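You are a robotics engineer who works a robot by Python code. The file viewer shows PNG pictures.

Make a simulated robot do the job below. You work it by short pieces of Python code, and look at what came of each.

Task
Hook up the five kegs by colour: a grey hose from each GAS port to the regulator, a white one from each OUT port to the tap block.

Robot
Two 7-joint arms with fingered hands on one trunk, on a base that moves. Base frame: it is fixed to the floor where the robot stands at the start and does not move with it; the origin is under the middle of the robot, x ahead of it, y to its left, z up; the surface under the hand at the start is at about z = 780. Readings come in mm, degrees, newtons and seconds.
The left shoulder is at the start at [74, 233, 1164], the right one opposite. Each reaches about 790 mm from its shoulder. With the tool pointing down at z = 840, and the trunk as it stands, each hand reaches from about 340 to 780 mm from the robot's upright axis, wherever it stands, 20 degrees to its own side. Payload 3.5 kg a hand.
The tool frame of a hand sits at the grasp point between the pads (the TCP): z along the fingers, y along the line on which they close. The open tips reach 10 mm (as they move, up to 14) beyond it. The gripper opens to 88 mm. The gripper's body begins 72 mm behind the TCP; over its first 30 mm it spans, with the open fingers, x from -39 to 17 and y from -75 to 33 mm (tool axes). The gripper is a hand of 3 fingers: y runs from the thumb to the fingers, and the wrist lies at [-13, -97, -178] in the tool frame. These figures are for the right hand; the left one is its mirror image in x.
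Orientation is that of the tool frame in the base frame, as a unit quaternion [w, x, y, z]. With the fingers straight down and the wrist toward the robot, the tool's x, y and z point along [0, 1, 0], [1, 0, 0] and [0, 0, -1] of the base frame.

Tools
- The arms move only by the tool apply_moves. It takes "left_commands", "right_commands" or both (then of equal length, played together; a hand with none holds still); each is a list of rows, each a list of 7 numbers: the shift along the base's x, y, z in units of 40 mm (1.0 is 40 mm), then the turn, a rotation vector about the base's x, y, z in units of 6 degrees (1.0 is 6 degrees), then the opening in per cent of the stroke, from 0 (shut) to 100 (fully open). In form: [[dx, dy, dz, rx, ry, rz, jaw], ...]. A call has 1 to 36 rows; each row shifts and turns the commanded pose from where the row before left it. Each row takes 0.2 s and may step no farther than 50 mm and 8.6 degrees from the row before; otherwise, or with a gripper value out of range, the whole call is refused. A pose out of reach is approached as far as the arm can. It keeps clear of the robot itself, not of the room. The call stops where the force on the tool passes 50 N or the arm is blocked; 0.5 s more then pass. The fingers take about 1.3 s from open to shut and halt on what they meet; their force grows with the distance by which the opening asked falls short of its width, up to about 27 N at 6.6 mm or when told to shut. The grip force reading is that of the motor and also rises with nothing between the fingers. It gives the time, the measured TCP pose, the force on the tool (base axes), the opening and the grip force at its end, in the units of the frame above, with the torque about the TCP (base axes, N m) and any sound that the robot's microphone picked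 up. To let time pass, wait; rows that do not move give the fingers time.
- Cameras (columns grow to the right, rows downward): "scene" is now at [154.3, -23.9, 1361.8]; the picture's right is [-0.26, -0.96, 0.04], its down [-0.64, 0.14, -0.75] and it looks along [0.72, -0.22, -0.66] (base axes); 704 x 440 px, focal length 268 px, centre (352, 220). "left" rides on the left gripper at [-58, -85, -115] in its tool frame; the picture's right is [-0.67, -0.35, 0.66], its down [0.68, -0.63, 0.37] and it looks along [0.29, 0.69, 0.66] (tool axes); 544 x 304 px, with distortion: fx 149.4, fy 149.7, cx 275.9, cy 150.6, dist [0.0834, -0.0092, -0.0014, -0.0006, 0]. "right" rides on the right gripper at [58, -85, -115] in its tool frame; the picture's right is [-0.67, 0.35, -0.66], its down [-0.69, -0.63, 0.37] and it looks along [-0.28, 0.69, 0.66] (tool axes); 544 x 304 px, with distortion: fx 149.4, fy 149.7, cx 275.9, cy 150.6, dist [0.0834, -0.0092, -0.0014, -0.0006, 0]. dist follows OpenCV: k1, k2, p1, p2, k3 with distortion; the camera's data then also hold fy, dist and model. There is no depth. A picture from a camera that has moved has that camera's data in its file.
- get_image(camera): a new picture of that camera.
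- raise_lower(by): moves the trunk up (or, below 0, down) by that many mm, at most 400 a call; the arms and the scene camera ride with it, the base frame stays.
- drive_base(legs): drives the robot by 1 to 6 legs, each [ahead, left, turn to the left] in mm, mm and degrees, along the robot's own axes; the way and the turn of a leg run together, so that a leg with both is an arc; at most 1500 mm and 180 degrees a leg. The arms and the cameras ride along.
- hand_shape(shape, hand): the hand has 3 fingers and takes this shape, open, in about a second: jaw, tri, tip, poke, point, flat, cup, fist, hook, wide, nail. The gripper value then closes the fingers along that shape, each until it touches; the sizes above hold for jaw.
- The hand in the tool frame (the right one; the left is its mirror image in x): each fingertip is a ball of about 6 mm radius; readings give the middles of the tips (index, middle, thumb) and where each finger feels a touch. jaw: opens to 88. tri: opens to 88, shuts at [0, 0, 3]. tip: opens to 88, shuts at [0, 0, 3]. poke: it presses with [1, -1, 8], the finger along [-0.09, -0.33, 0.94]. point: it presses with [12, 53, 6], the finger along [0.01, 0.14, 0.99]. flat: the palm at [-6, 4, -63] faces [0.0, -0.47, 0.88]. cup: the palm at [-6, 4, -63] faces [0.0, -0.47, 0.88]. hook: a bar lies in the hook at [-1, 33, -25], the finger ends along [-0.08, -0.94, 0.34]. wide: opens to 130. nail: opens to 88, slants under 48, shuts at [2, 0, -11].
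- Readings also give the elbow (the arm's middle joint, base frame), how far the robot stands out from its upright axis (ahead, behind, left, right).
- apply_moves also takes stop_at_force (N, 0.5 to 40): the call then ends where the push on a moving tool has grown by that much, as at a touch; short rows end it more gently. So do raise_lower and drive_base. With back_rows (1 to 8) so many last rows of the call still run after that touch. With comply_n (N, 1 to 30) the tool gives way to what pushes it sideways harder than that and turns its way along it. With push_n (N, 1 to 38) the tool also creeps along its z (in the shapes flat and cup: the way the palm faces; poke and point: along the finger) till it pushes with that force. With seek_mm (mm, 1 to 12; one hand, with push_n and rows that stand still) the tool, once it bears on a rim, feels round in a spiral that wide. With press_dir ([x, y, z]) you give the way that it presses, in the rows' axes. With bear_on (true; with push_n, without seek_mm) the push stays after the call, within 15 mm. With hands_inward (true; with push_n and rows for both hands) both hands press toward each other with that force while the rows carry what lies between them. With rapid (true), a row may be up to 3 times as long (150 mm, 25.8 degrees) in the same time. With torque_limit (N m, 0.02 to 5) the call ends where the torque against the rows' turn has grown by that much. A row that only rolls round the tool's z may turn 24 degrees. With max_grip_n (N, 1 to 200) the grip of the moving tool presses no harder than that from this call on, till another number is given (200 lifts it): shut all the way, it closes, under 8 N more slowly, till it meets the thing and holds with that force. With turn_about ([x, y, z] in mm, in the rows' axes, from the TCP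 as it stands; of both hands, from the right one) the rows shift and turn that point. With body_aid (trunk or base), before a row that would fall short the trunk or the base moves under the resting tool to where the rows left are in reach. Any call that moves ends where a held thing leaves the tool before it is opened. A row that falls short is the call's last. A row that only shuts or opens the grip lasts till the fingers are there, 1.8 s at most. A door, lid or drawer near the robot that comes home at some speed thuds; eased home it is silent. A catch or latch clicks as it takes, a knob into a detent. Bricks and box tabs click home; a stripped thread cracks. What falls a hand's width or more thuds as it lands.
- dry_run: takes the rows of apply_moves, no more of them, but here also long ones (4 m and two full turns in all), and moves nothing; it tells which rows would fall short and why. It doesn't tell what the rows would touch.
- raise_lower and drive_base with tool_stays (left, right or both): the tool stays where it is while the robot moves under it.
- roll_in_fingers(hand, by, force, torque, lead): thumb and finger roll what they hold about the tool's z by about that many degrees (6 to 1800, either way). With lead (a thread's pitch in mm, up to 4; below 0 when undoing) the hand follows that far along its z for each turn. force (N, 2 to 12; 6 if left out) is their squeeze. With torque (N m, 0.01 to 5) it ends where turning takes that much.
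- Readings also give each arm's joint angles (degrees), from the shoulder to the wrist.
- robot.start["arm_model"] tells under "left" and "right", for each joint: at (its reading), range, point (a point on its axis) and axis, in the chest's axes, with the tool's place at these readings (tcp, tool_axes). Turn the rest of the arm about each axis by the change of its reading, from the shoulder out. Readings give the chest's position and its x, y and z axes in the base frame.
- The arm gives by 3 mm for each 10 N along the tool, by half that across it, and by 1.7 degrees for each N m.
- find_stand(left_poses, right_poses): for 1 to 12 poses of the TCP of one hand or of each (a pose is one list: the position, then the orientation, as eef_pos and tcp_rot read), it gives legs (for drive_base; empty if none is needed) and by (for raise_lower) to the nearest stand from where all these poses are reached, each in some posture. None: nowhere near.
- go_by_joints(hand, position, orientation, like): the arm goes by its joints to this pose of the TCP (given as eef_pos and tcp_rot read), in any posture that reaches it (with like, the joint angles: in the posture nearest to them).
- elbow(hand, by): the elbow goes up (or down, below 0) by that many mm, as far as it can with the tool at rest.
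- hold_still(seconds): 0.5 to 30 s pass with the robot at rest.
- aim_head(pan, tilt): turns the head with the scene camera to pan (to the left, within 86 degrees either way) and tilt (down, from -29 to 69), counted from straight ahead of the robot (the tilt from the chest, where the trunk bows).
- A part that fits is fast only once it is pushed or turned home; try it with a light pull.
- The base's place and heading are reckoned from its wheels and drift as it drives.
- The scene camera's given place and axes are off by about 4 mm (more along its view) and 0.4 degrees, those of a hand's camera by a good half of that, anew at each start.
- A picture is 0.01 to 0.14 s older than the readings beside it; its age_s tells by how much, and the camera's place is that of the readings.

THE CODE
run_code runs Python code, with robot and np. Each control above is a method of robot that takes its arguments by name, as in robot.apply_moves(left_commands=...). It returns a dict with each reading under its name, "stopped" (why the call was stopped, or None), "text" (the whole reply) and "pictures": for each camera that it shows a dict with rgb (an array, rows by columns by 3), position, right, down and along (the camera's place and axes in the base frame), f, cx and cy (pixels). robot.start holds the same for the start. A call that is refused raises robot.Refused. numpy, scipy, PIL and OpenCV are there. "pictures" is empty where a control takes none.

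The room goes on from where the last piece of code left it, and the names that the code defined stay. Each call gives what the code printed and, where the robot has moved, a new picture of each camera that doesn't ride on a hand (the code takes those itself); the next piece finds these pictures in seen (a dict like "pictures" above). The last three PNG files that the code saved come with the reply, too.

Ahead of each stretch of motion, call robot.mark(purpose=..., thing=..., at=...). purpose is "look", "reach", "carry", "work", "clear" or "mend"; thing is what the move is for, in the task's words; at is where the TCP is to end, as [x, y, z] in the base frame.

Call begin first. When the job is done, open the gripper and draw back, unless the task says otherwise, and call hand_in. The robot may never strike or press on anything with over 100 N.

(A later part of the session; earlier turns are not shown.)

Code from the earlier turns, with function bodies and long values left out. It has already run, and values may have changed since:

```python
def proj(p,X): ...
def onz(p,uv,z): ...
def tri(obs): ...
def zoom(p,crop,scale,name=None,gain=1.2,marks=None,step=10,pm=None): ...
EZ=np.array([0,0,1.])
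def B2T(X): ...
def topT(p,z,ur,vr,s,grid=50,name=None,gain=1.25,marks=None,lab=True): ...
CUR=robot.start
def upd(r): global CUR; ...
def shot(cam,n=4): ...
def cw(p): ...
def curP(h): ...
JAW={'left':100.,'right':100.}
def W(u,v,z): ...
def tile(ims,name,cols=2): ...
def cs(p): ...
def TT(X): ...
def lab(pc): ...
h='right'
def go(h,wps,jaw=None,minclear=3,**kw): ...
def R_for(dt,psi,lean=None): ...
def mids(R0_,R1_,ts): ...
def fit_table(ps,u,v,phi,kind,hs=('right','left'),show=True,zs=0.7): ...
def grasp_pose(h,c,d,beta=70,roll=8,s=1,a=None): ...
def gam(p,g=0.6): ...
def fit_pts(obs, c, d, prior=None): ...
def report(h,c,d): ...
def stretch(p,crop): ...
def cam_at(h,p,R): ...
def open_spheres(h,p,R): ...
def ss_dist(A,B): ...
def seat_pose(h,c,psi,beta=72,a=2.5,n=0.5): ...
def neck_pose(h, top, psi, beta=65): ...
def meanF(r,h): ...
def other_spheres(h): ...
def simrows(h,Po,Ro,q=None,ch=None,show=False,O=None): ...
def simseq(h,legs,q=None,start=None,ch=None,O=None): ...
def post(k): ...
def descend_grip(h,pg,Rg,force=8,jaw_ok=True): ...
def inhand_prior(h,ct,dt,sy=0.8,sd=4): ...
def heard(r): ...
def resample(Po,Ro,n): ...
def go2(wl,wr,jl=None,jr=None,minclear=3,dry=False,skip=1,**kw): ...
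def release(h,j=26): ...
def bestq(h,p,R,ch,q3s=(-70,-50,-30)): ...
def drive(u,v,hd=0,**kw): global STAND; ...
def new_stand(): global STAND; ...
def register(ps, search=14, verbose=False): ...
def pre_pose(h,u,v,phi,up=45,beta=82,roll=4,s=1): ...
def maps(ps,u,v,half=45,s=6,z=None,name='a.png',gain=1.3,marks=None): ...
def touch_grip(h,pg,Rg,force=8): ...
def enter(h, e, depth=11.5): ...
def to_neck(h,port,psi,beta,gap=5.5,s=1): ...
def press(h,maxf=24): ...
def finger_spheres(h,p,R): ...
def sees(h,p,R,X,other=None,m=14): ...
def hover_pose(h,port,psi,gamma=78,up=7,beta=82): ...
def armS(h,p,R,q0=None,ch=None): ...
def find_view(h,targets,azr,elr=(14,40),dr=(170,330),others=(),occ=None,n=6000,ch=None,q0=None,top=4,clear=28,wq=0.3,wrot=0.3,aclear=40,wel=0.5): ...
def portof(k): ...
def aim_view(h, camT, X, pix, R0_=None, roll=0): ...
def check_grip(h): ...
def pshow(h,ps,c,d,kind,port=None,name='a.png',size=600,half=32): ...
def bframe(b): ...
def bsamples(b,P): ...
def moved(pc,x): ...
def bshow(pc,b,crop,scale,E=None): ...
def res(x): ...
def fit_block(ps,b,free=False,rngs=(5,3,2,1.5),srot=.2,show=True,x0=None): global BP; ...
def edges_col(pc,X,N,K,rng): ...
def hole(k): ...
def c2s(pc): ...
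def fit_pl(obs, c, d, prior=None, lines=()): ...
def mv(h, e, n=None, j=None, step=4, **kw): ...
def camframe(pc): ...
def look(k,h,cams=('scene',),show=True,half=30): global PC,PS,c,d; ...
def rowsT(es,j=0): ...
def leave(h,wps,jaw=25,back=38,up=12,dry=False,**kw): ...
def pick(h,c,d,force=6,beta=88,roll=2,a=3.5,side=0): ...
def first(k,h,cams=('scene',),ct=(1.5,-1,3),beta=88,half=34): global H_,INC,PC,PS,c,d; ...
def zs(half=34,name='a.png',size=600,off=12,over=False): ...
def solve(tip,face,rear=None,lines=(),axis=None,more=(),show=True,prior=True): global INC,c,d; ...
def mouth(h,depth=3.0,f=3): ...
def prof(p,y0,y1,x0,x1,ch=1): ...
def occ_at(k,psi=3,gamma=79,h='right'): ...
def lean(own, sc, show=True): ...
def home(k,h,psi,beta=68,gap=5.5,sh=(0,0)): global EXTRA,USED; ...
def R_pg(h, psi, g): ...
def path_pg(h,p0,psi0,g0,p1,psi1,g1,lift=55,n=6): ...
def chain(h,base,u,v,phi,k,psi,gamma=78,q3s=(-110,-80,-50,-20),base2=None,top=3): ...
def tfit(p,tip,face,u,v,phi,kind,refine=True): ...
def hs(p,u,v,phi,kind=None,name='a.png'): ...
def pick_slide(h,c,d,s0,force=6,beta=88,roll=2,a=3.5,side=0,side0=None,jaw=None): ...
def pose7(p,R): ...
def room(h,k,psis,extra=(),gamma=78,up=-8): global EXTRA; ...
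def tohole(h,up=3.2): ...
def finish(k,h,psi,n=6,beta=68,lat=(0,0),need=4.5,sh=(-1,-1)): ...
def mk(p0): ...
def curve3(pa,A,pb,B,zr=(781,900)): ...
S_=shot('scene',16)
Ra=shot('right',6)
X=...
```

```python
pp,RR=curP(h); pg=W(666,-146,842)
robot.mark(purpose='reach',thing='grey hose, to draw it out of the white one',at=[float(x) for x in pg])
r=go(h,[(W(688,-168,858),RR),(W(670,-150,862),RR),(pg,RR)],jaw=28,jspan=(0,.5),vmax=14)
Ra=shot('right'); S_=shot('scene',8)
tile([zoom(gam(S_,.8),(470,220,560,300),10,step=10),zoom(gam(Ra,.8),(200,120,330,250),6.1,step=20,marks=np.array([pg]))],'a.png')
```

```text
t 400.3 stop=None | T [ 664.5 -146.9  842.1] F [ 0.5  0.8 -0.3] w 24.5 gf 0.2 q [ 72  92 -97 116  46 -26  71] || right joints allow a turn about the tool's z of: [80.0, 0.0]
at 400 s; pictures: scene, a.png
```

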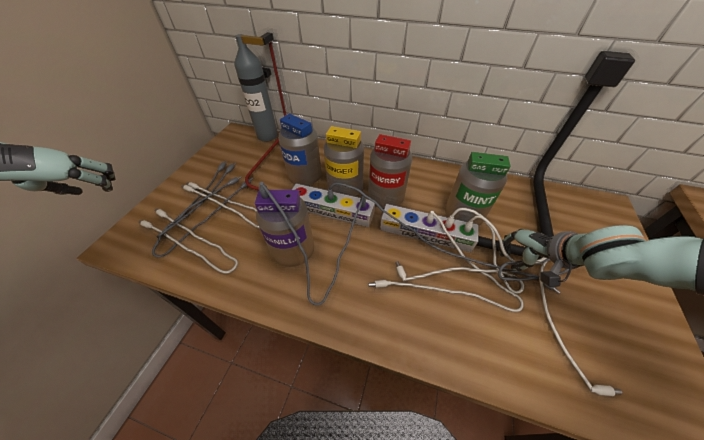

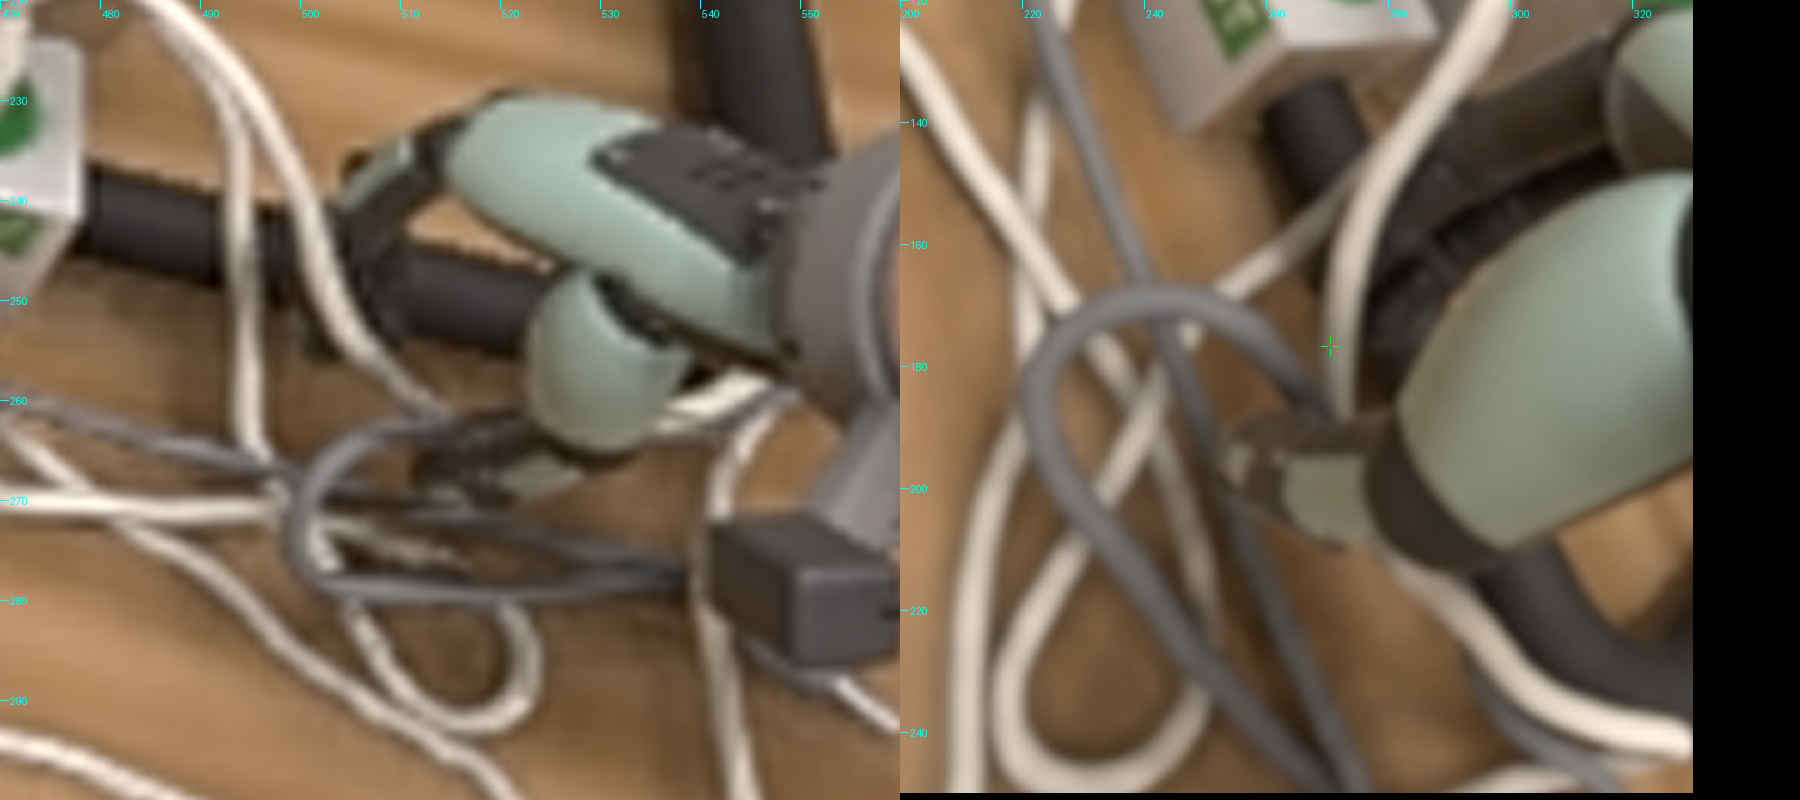

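```python
print('grey'); o=curve3(cs(Ra),[(268,186),(262,177),(254,171),(243,168.5),(231,172),(224,181),(224,192),(230,204)],cs(S_),[(520,262),(514,262),(507,263),(503,266),(500.3,270),(499.5,274),(501,278),(507,279.3),(520,279.8)])
print('white'); o=curve3(cs(Ra),[(273,185),(272.5,170),(275,157),(282,144),(292,128)],cs(S_),[(520,263),(514,261),(508,257),(503.5,251),(501.5,243),(499,235),(494,227),(488,221)],zr=(781,930))
pp,RR=curP(h); print([TT(pp+RR@np.array(f)).round(0) for f in CUR['right_fingertips']])
```

```text
grey
(268, 186) [[666.0, -154.0, 834.0]]
(262, 177) [[656.0, -144.0, 843.0], [655.0, -144.0, 844.0]]
(254, 171) [[648.0, -136.0, 846.0]]
(243, 168.5) [[640.0, -130.0, 842.0]]
(231, 172) [[632.0, -128.0, 834.0]]
(224, 181) [[628.0, -133.0, 825.0]]
(224, 192) [[626.0, -142.0, 821.0], [619.0, -142.0, 836.0]]
(230, 204) [[634.0, -154.0, 808.0], [633.0, -154.0, 810.0], [632.0, -154.0, 814.0], [631.0, -154.0, 816.0], [630.0, -154.0, 817.0], [629.0, -154.0, 819.0], [628.0, -154.0, 820.0], [627.0, -154.0, 822.0], [626.0, -154.0, 824.0], [625.0, -154.0, 826.0], [624.0, -153.0, 828.0], [624.0, -153.0, 830.0], [623.0, -153.0, 831.0], [622.0, -153.0, 832.0], [621.0, -153.0, 834.0], [620.0, -153.0, 836.0], [620.0, -153.0, 838.0], [618.0, -153.0, 840.0], [618.0, -153.0, 841.0], [617.0, -153.0, 842.0], [615.0, -153.0, 846.0], [614.0, -153.0, 848.0]]
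white
(273, 185) [[678.0, -156.0, 830.0], [676.0, -156.0, 831.0], [674.0, -156.0, 834.0], [672.0, -156.0, 835.0], [672.0, -156.0, 836.0], [670.0, -155.0, 838.0], [669.0, -155.0, 839.0], [659.0, -155.0, 849.0], [658.0, -155.0, 851.0], [656.0, -155.0, 853.0], [654.0, -154.0, 855.0]]
(272.5, 170) [[671.0, -141.0, 845.0], [626.0, -144.0, 890.0]]
(275, 157) [[671.0, -131.0, 856.0]]
(282, 144) [[677.0, -122.0, 866.0]]
(292, 128) [[684.0, -112.0, 880.0]]
[array([ 677., -132.,  839.]), array([ 685., -145.,  839.]), array([ 650., -156.,  840.])]
at 400 s; pictures: none, as the robot has not moved
```

```python
pg=W(646.5,-135,843.5)
r=go(h,[(W(665,-150,866),RR),(W(647,-138,866),RR),(pg,RR)],jaw=18,jspan=(.2,.7),vmax=12)
Ra=shot('right'); S_=shot('scene',8)
tile([zoom(gam(S_,.8),(470,220,560,300),10,step=10),zoom(gam(Ra,.8),(200,120,330,250),6.1,step=20,marks=np.array([pg]))],'a.png')
```

```text
t 402.1 stop=None | T [ 646.4 -134.8  844.7] F [ 0.  -0.1 -0.2] w 14.6 gf 0.0 q [ 70  93 -94 121  42 -30  77] || right joints allow a turn about the tool's z of: [80.0, -10.0]
at 402 s; pictures: scene, a.png
```

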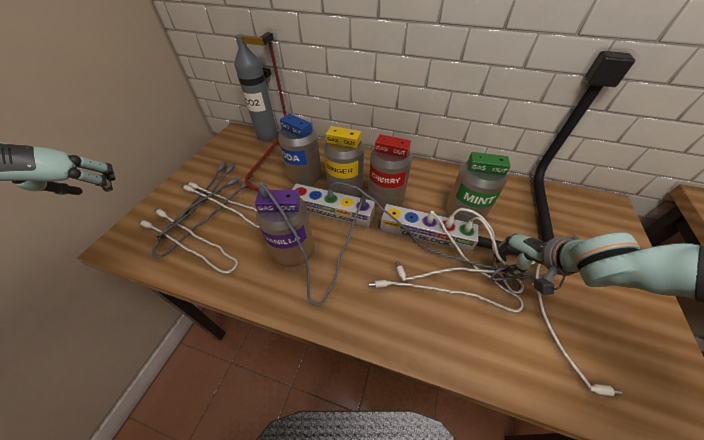

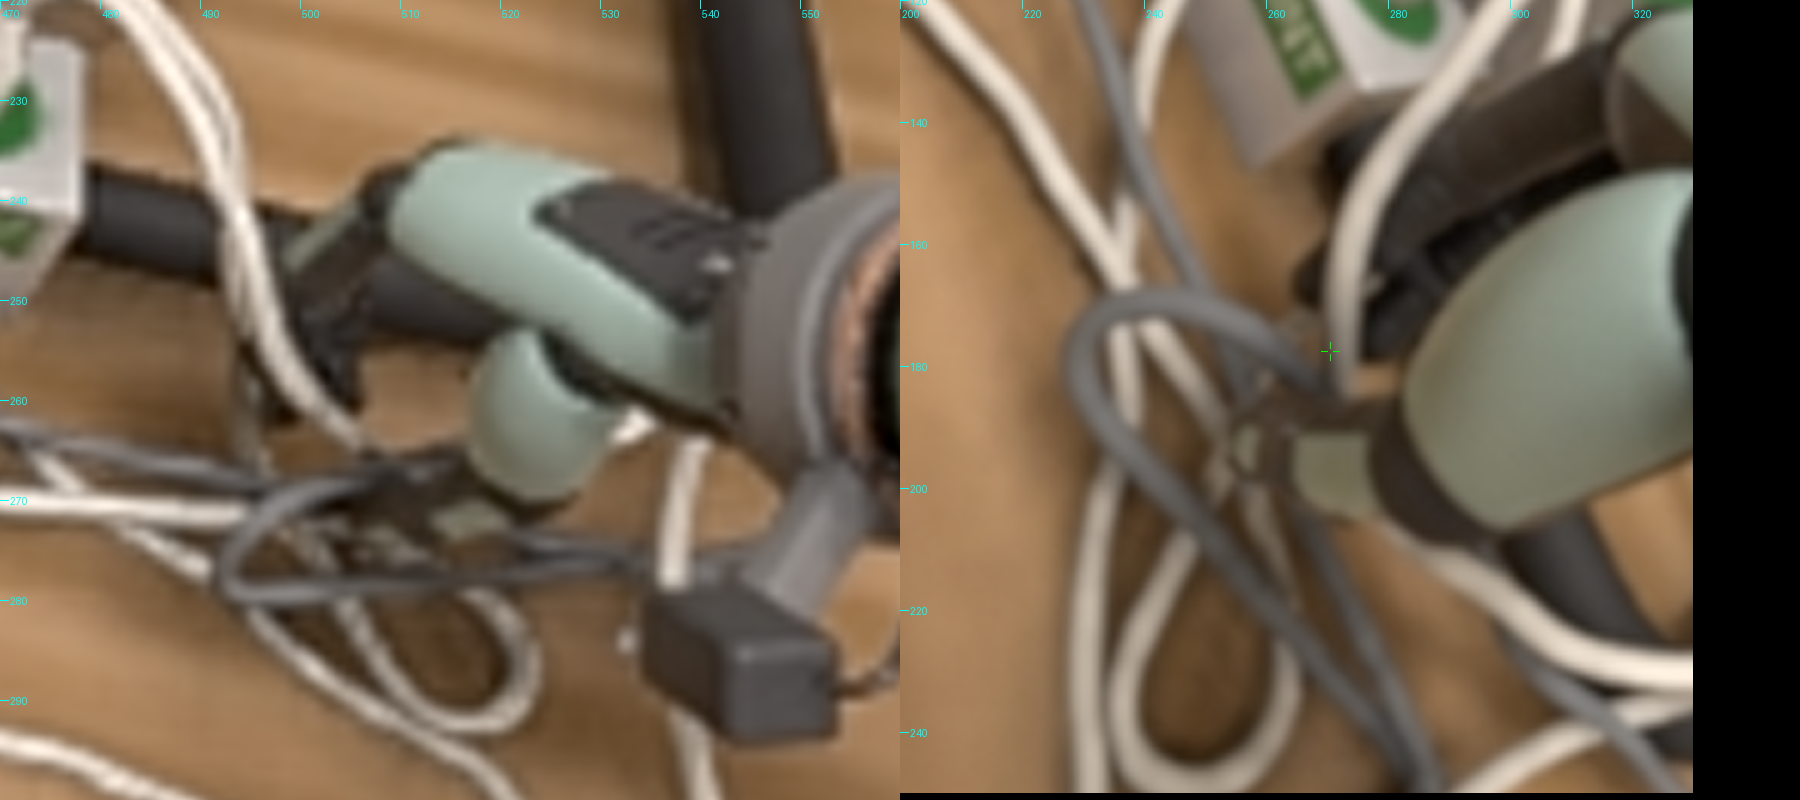

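```python
pre,Rp=pre_pose(h,625,-125,55,up=92,beta=88,roll=2)
wps=[(W(668,-152,868),RR),(W(668,-165,905),R_pg(h,-62,-2)),(W(635,-145,905),R_pg(h,-100,-2)),(pre,Rp)]
simseq(h,[('x',wps)])
robot.mark(purpose='mend',thing='grey hose, to draw it out of the white one',at=[float(x) for x in pre])
r=go(h,wps,jaw=30,vmax=25)
Ra=shot('right'); S_=shot('scene',8)
tile([zoom(gam(S_,.8),(460,215,560,305),9,step=10),zoom(gam(Ra,.8),(180,120,360,300),4.5,step=20)],'a.png')
```

```text
x 12 {'qend': array([  84.,   77.,  -98.,  130.,   79., -106.,  168.]), 'err': 0.0, 'marg': 4, 'clear': (58, 'bpipe', 0)}
t 405.3 stop=None | T [ 624.6 -126.9  881.3] F [ 0.6 -0.1 -0.1] w 26.8 gf 0.1 q [  83   77  -97  130   80 -107  168] || right joints allow a turn about the tool's z of: [0.0, -80.0]
at 405 s; pictures: scene, a.png
```

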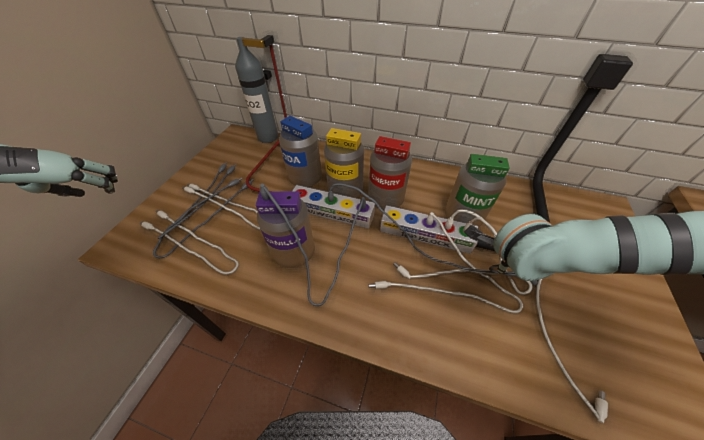

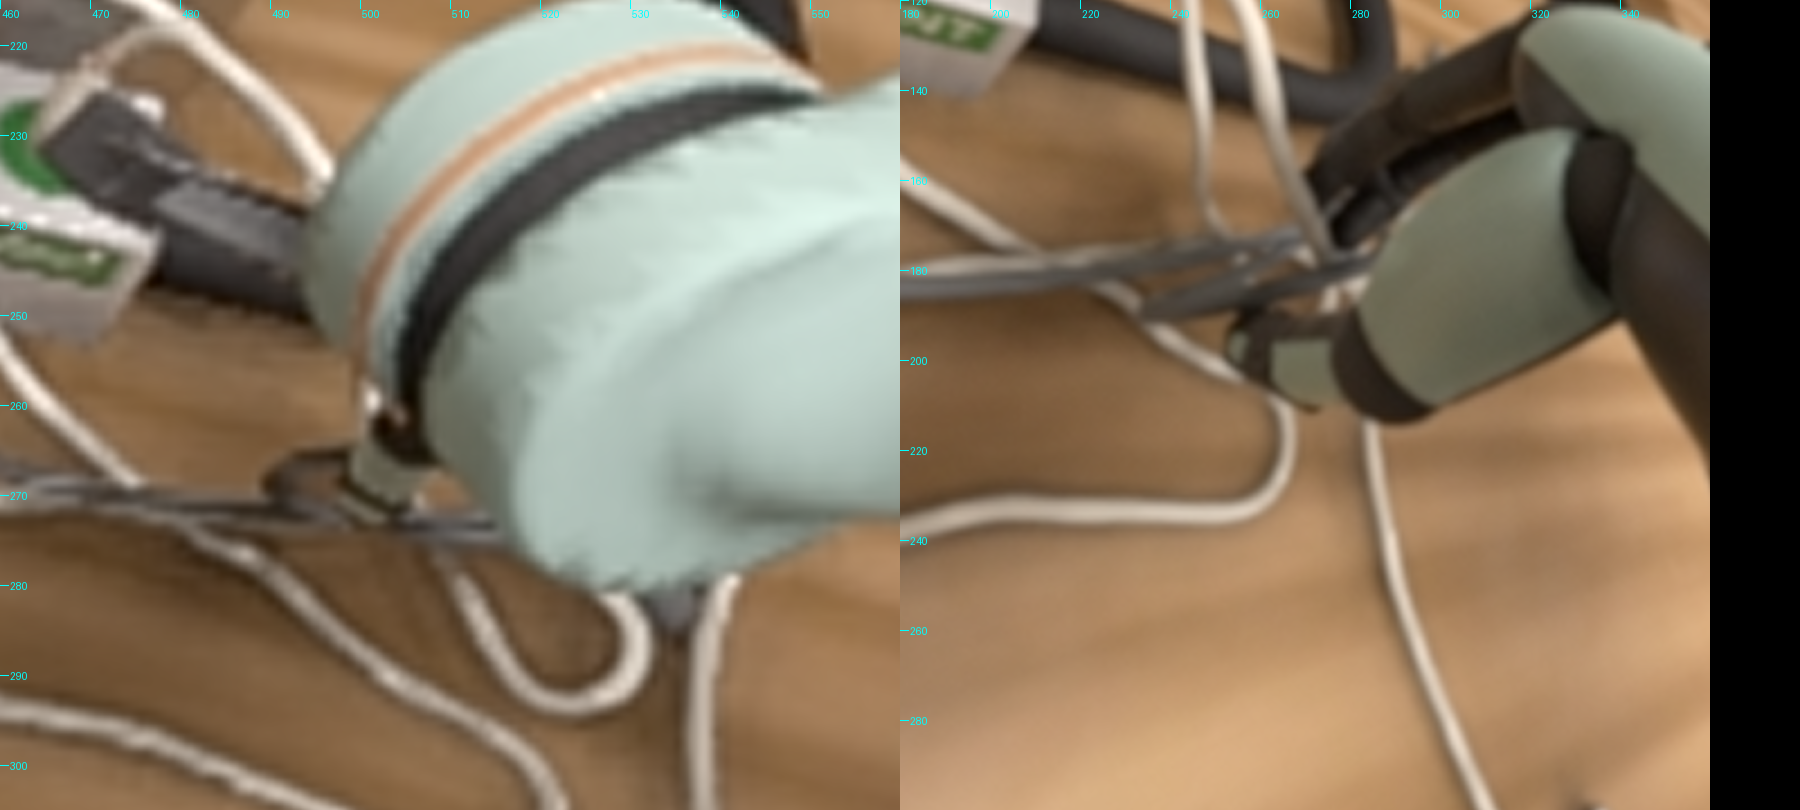

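```python
Ra=shot('right',8); La=shot('left',6)
zoom(gam(Ra,.65),(225,120,335,225),11,step=10,name='a.png',gain=1.2)
zoom(gam(Ra,.8),(0,0,544,304),2.8,step=50,name='b.png')
topT(cw(gam(S_,.8)),786,(370,900),(-440,240),2,grid=20,name='c.png')
r=upd(robot.hold_still(seconds=.6)); print(B2T(meanF(r,h)),r.get('right_touch'),CUR['right_fingertips']); print(proj(cs(La),curP(h)[0]))
```

```text
[ 0.24 -0.19 -0.52] None [[4.7, 18.9, 3.7], [-8.6, 20.0, 2.9], [0.1, -20.3, 1.9]]
[[281.65 -32.7 ]]
at 406 s; pictures: scene, a.png, b.png, c.png
```

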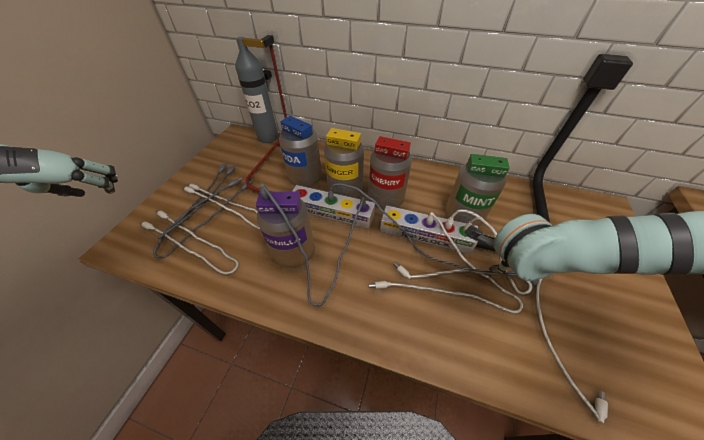

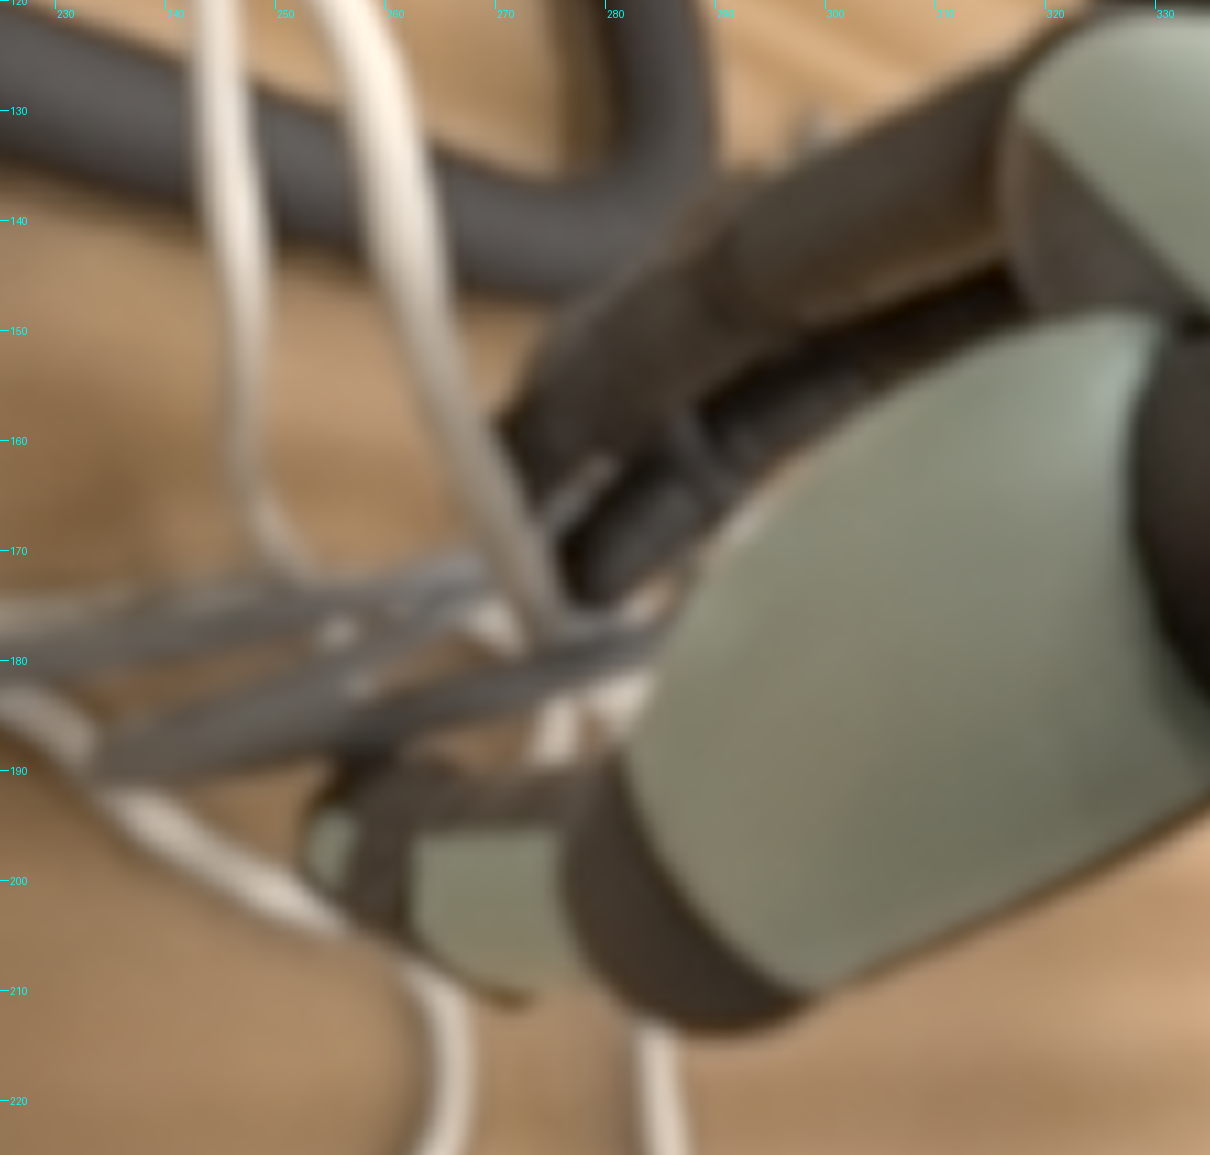

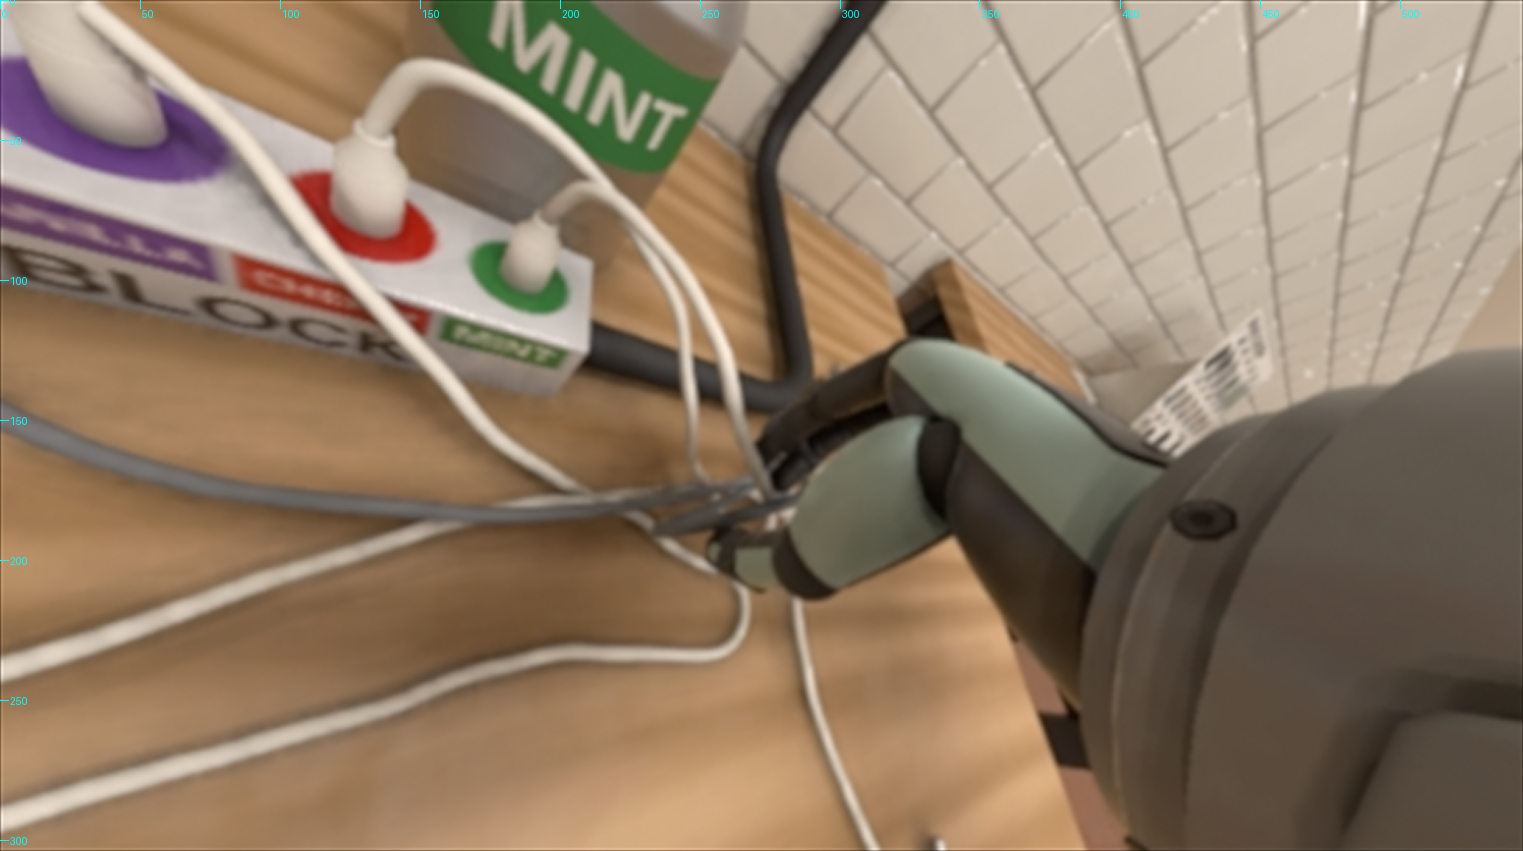

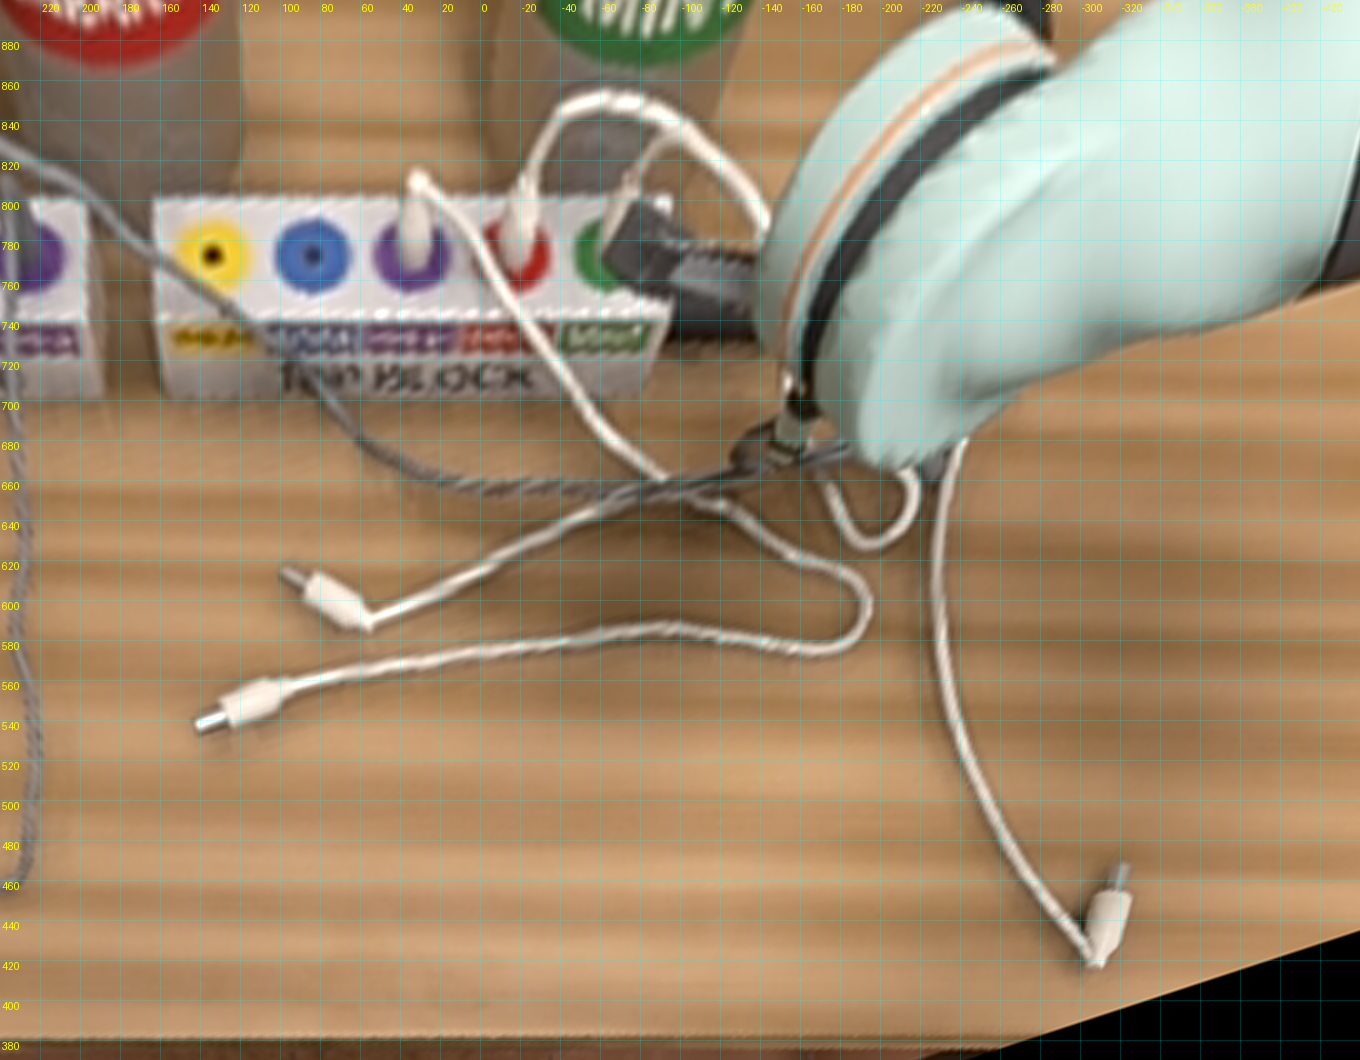

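```python
pp,RR=curP(h)
robot.mark(purpose='mend',thing='free the fingers from the white hose',at=[float(x) for x in pp+45*EZ])
r=upd(robot.apply_moves(right_commands=rowsT([(0,0,0)],j=60)+rowsT([(2,-2,0)],j=85)+rowsT([(3,-3,6),(2,-2,14),(0,0,16),(0,0,10)],j=85))); JAW[h]=85
Ra=shot('right',6); S_=shot('scene',8)
tile([zoom(gam(S_,.8),(460,205,570,305),8.5,step=10),zoom(gam(Ra,.8),(160,100,360,300),4.3,step=20)],'a.png')
```

```text
at 408 s; pictures: scene, a.png
```

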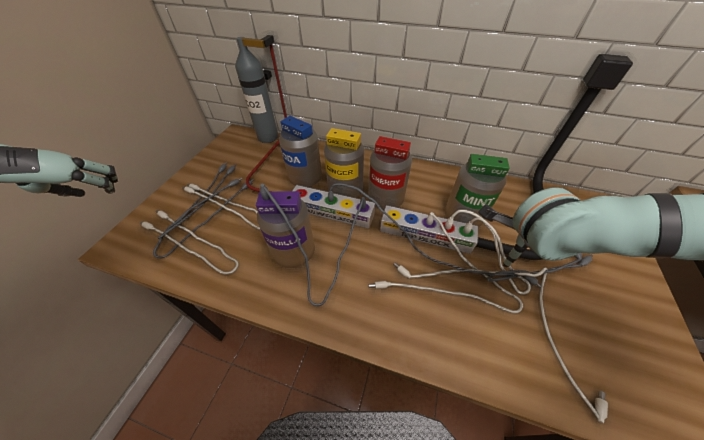

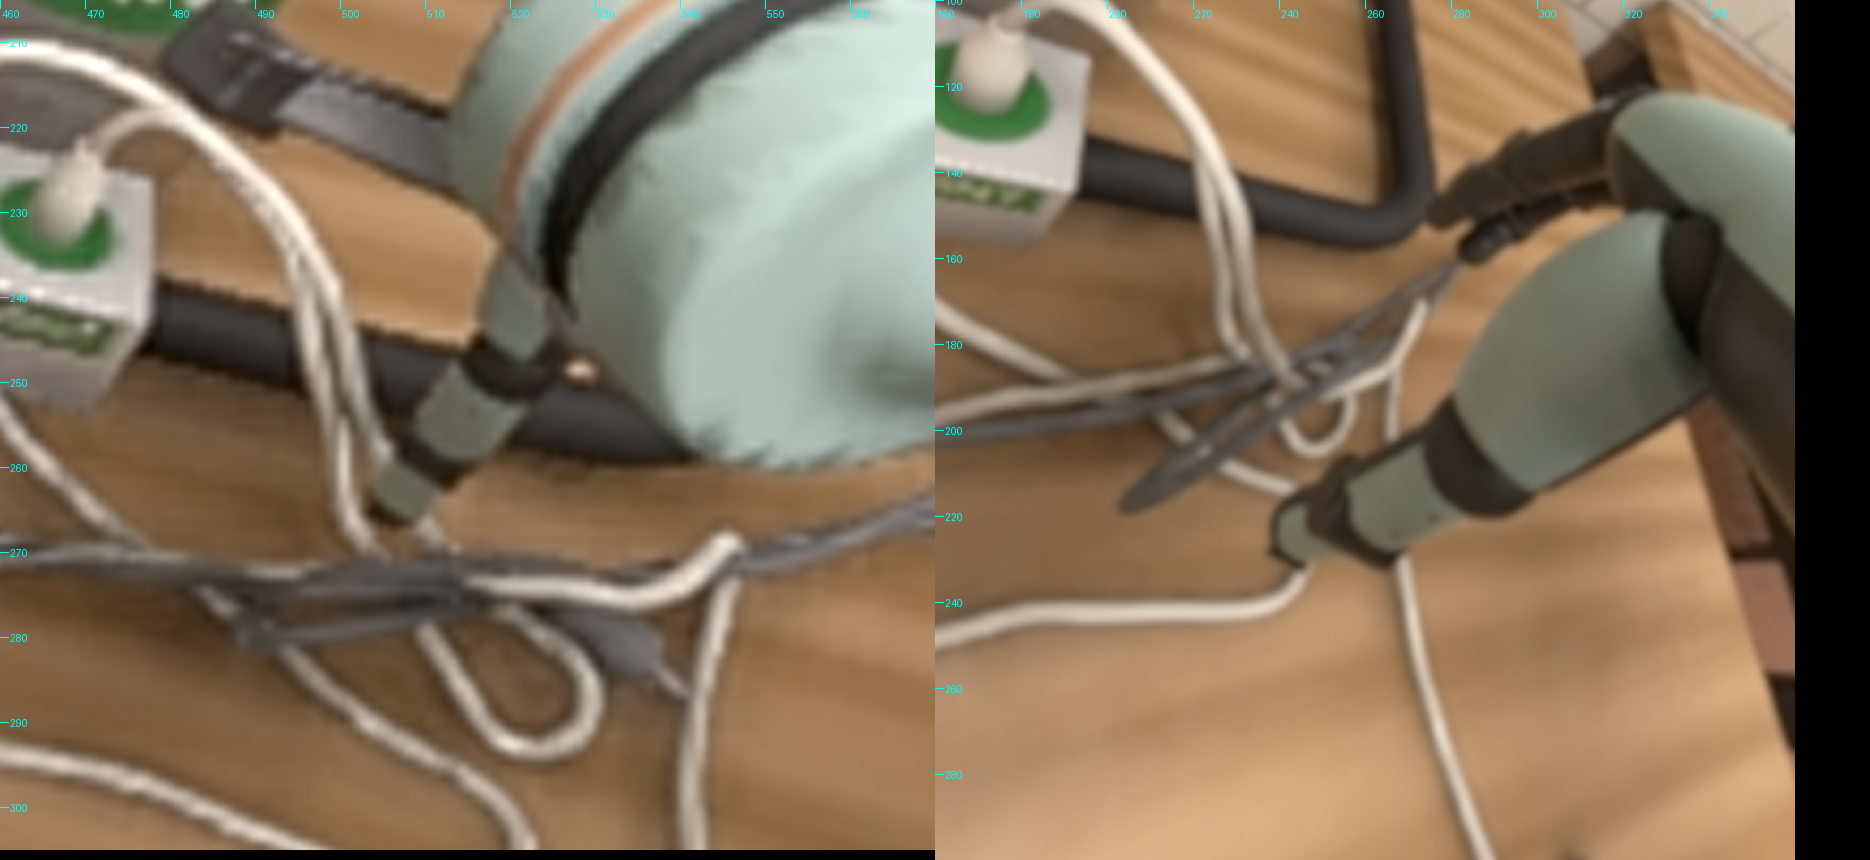

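```python
X,e=tri([(cs(Ra),(203.5,217.5)),(cs(S_),(488.3,278.5))]); print('tip',TT(X),e,TT(cs(Ra)['position']))
X,e=tri([(cs(Ra),(273.5,171)),(cs(S_),(546,269.5))]); print('arch',TT(X),e)
up=[(488.3,278),(490,275),(496,273.5),(504,272.2),(512,272.5),(530,273)]; lo=[(488.3,278.5),(491,280),(498,279.3),(506,277.5),(514,275)]
print('A'); curve3(cs(Ra),[(208,212.5),(216,206.5),(226,199),(238,189)],cs(S_),up); curve3(cs(Ra),[(208,212.5),(216,206.5),(226,199),(238,189)],cs(S_),lo)
print('B'); curve3(cs(Ra),[(210,215),(220,208.5),(232,200),(244,192)],cs(S_),up); curve3(cs(Ra),[(210,215),(220,208.5),(232,200),(244,192)],cs(S_),lo)
print('white'); curve3(cs(Ra),[(232,160),(234,176),(243,189),(255,189)],cs(S_),[(498,238),(502,250),(505,259),(512,269),(518,274),(530,275.5),(540,274)])
tile([zoom(gam(S_,.7),(480,262,530,290),18,step=5),zoom(gam(Ra,.7),(195,165,285,225),10,step=10)],'a.png')
```

```text
tip [ 609.7 -104.4  835.4] [array([ 0.6, -0. ]), array([-0.3, -0. ])] [ 590.5  -37.8 1039.7]
arch [ 688.8 -239.   816.2] [array([-0.3,  0.3]), array([ 0.4, -0.2])]
A
(208, 212.5) [[614.0, -105.0, 844.0]]
(216, 206.5) [[620.0, -114.0, 843.0]]
(226, 199) [[629.0, -128.0, 840.0]]
(238, 189) [[646.0, -153.0, 826.0]]
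(208, 212.5) [[616.0, -112.0, 824.0]]
(216, 206.5) [[624.0, -125.0, 816.0]]
(226, 199) [[635.0, -141.0, 810.0]]
(238, 189) [[652.0, -164.0, 806.0]]
B
(210, 215) [[610.0, -105.0, 852.0]]
(220, 208.5) [[616.0, -115.0, 853.0]]
(232, 200) [[626.0, -132.0, 850.0]]
(244, 192) [[639.0, -155.0, 840.0]]
(210, 215) [[612.0, -113.0, 828.0]]
(220, 208.5) [[620.0, -127.0, 826.0]]
(232, 200) [[631.0, -144.0, 824.0]]
(244, 192) [[642.0, -162.0, 828.0]]
white
(232, 160) [[715.0, -164.0, 782.0], [714.0, -163.0, 784.0], [713.0, -162.0, 786.0], [712.0, -162.0, 788.0], [711.0, -161.0, 790.0], [710.0, -160.0, 791.0], [710.0, -159.0, 792.0], [709.0, -158.0, 794.0], [708.0, -157.0, 796.0], [707.0, -157.0, 798.0], [706.0, -156.0, 800.0], [706.0, -155.0, 801.0], [705.0, -154.0, 802.0], [704.0, -154.0, 804.0], [703.0, -152.0, 806.0], [702.0, -152.0, 808.0], [702.0, -151.0, 809.0], [701.0, -150.0, 810.0], [700.0, -150.0, 812.0], [699.0, -149.0, 814.0], [699.0, -148.0, 816.0], [698.0, -147.0, 817.0], [697.0, -146.0, 818.0], [696.0, -146.0, 820.0], [696.0, -145.0, 822.0], [695.0, -144.0, 823.0], [694.0, -143.0, 824.0], [694.0, -143.0, 826.0], [693.0, -142.0, 828.0], [692.0, -141.0, 829.0], [691.0, -140.0, 830.0], [691.0, -140.0, 832.0], [690.0, -139.0, 834.0], [689.0, -138.0, 835.0], [688.0, -138.0, 836.0], [688.0, -137.0, 838.0], [687.0, -136.0, 840.0], [686.0, -135.0, 841.0], [686.0, -135.0, 842.0], [685.0, -134.0, 844.0], [684.0, -133.0, 845.0], [684.0, -133.0, 846.0], [683.0, -132.0, 848.0], [682.0, -131.0, 850.0], [682.0, -130.0, 851.0], [681.0, -130.0, 852.0], [680.0, -129.0, 854.0], [680.0, -128.0, 855.0], [679.0, -128.0, 856.0], [678.0, -127.0, 858.0], [678.0, -126.0, 859.0], [677.0, -126.0, 860.0], [676.0, -125.0, 862.0], [675.0, -124.0, 864.0], [674.0, -123.0, 866.0], [674.0, -122.0, 868.0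], [673.0, -121.0, 870.0], [672.0, -121.0, 871.0], [671.0, -120.0, 873.0], [670.0, -119.0, 874.0], [669.0, -118.0, 876.0], [668.0, -117.0, 878.0], [668.0, -116.0, 880.0], [667.0, -115.0, 882.0], [666.0, -115.0, 883.0], [665.0, -114.0, 885.0], [664.0, -113.0, 886.0], [664.0, -112.0, 888.0], [663.0, -111.0, 890.0], [662.0, -110.0, 892.0], [661.0, -110.0, 893.0], [660.0, -109.0, 895.0], [660.0, -108.0, 896.0], [659.0, -107.0, 898.0]]
(234, 176) [[653.0, -127.0, 864.0], [653.0, -126.0, 866.0], [648.0, -120.0, 878.0], [648.0, -119.0, 879.0], [647.0, -119.0, 880.0], [647.0, -118.0, 881.0], [647.0, -118.0, 882.0], [646.0, -117.0, 883.0], [646.0, -117.0, 884.0], [646.0, -116.0, 885.0], [645.0, -116.0, 886.0], [645.0, -115.0, 887.0], [645.0, -115.0, 888.0], [642.0, -112.0, 894.0], [642.0, -111.0, 896.0], [642.0, -110.0, 896.0], [641.0, -110.0, 898.0], [641.0, -109.0, 898.0]]
(243, 189) [[641.0, -148.0, 850.0], [640.0, -147.0, 850.0], [640.0, -147.0, 852.0], [640.0, -145.0, 854.0], [639.0, -145.0, 855.0]]
(255, 189) [[646.0, -181.0, 832.0]]
at 408 s; pictures: a.png
```

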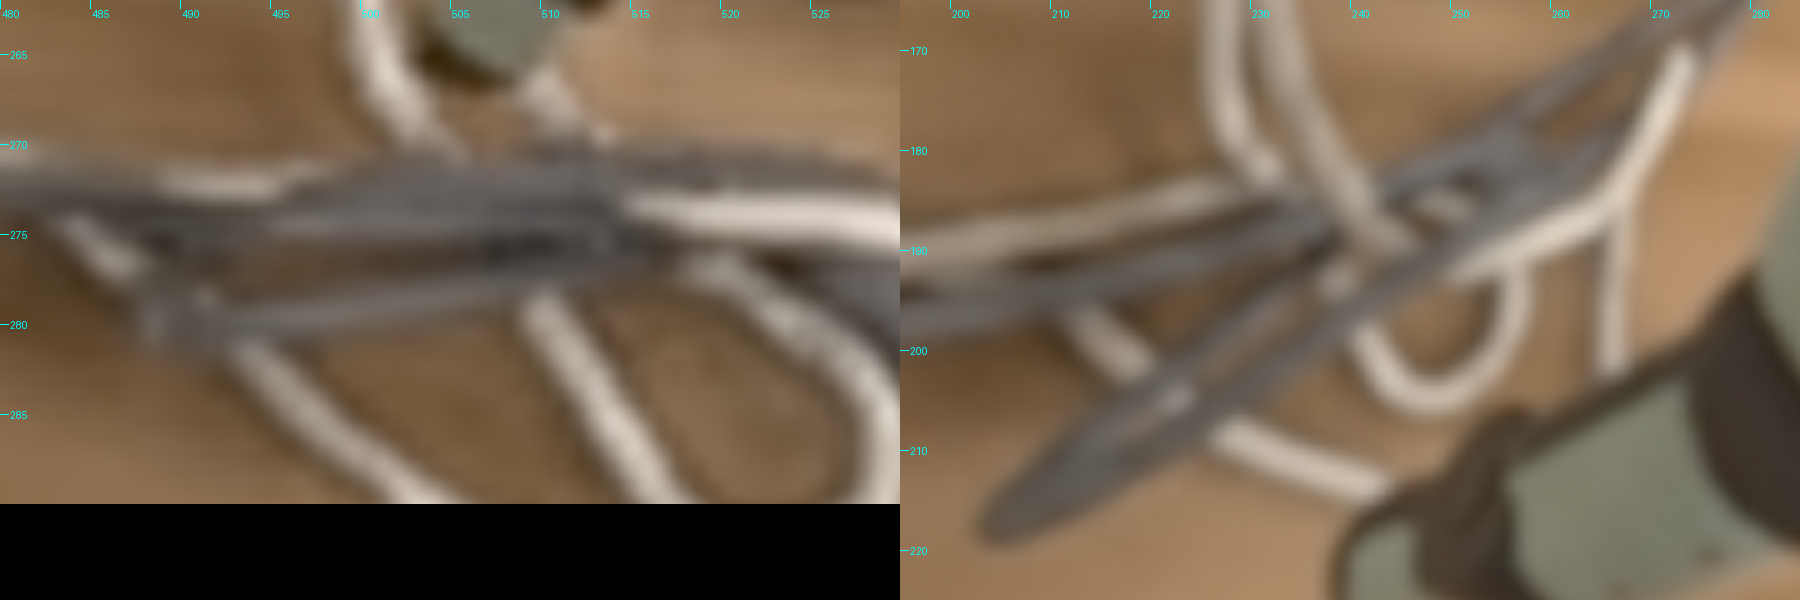

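```python
pg=W(614.5,-112.5,849); Rg=R_pg(h,-62,-2)
robot.mark(purpose='reach',thing='grey hose, to draw it out of the white one',at=[float(x) for x in pg])
r=go(h,[(W(618,-116,900),R_pg(h,-80,-2)),(W(614.5,-112.5,875),Rg),(pg,Rg)],jaw=26,jspan=(0,.6),vmax=20)
Ra=shot('right'); S_=shot('scene',8)
tile([zoom(gam(S_,.8),(465,235,535,305),11,step=10),zoom(gam(Ra,.8),(210,130,320,240),7,step=20,marks=np.array([pg]))],'a.png')
```

```text
t 411.0 stop=None | T [ 615.  -113.4  849.7] F [-0.2  0.5  0.1] w 22.4 gf 0.0 q [ 70  90 -94 128  42 -43  90] || right joints allow a turn about the tool's z of: [60.0, -20.0]
at 411 s; pictures: scene, a.png
```

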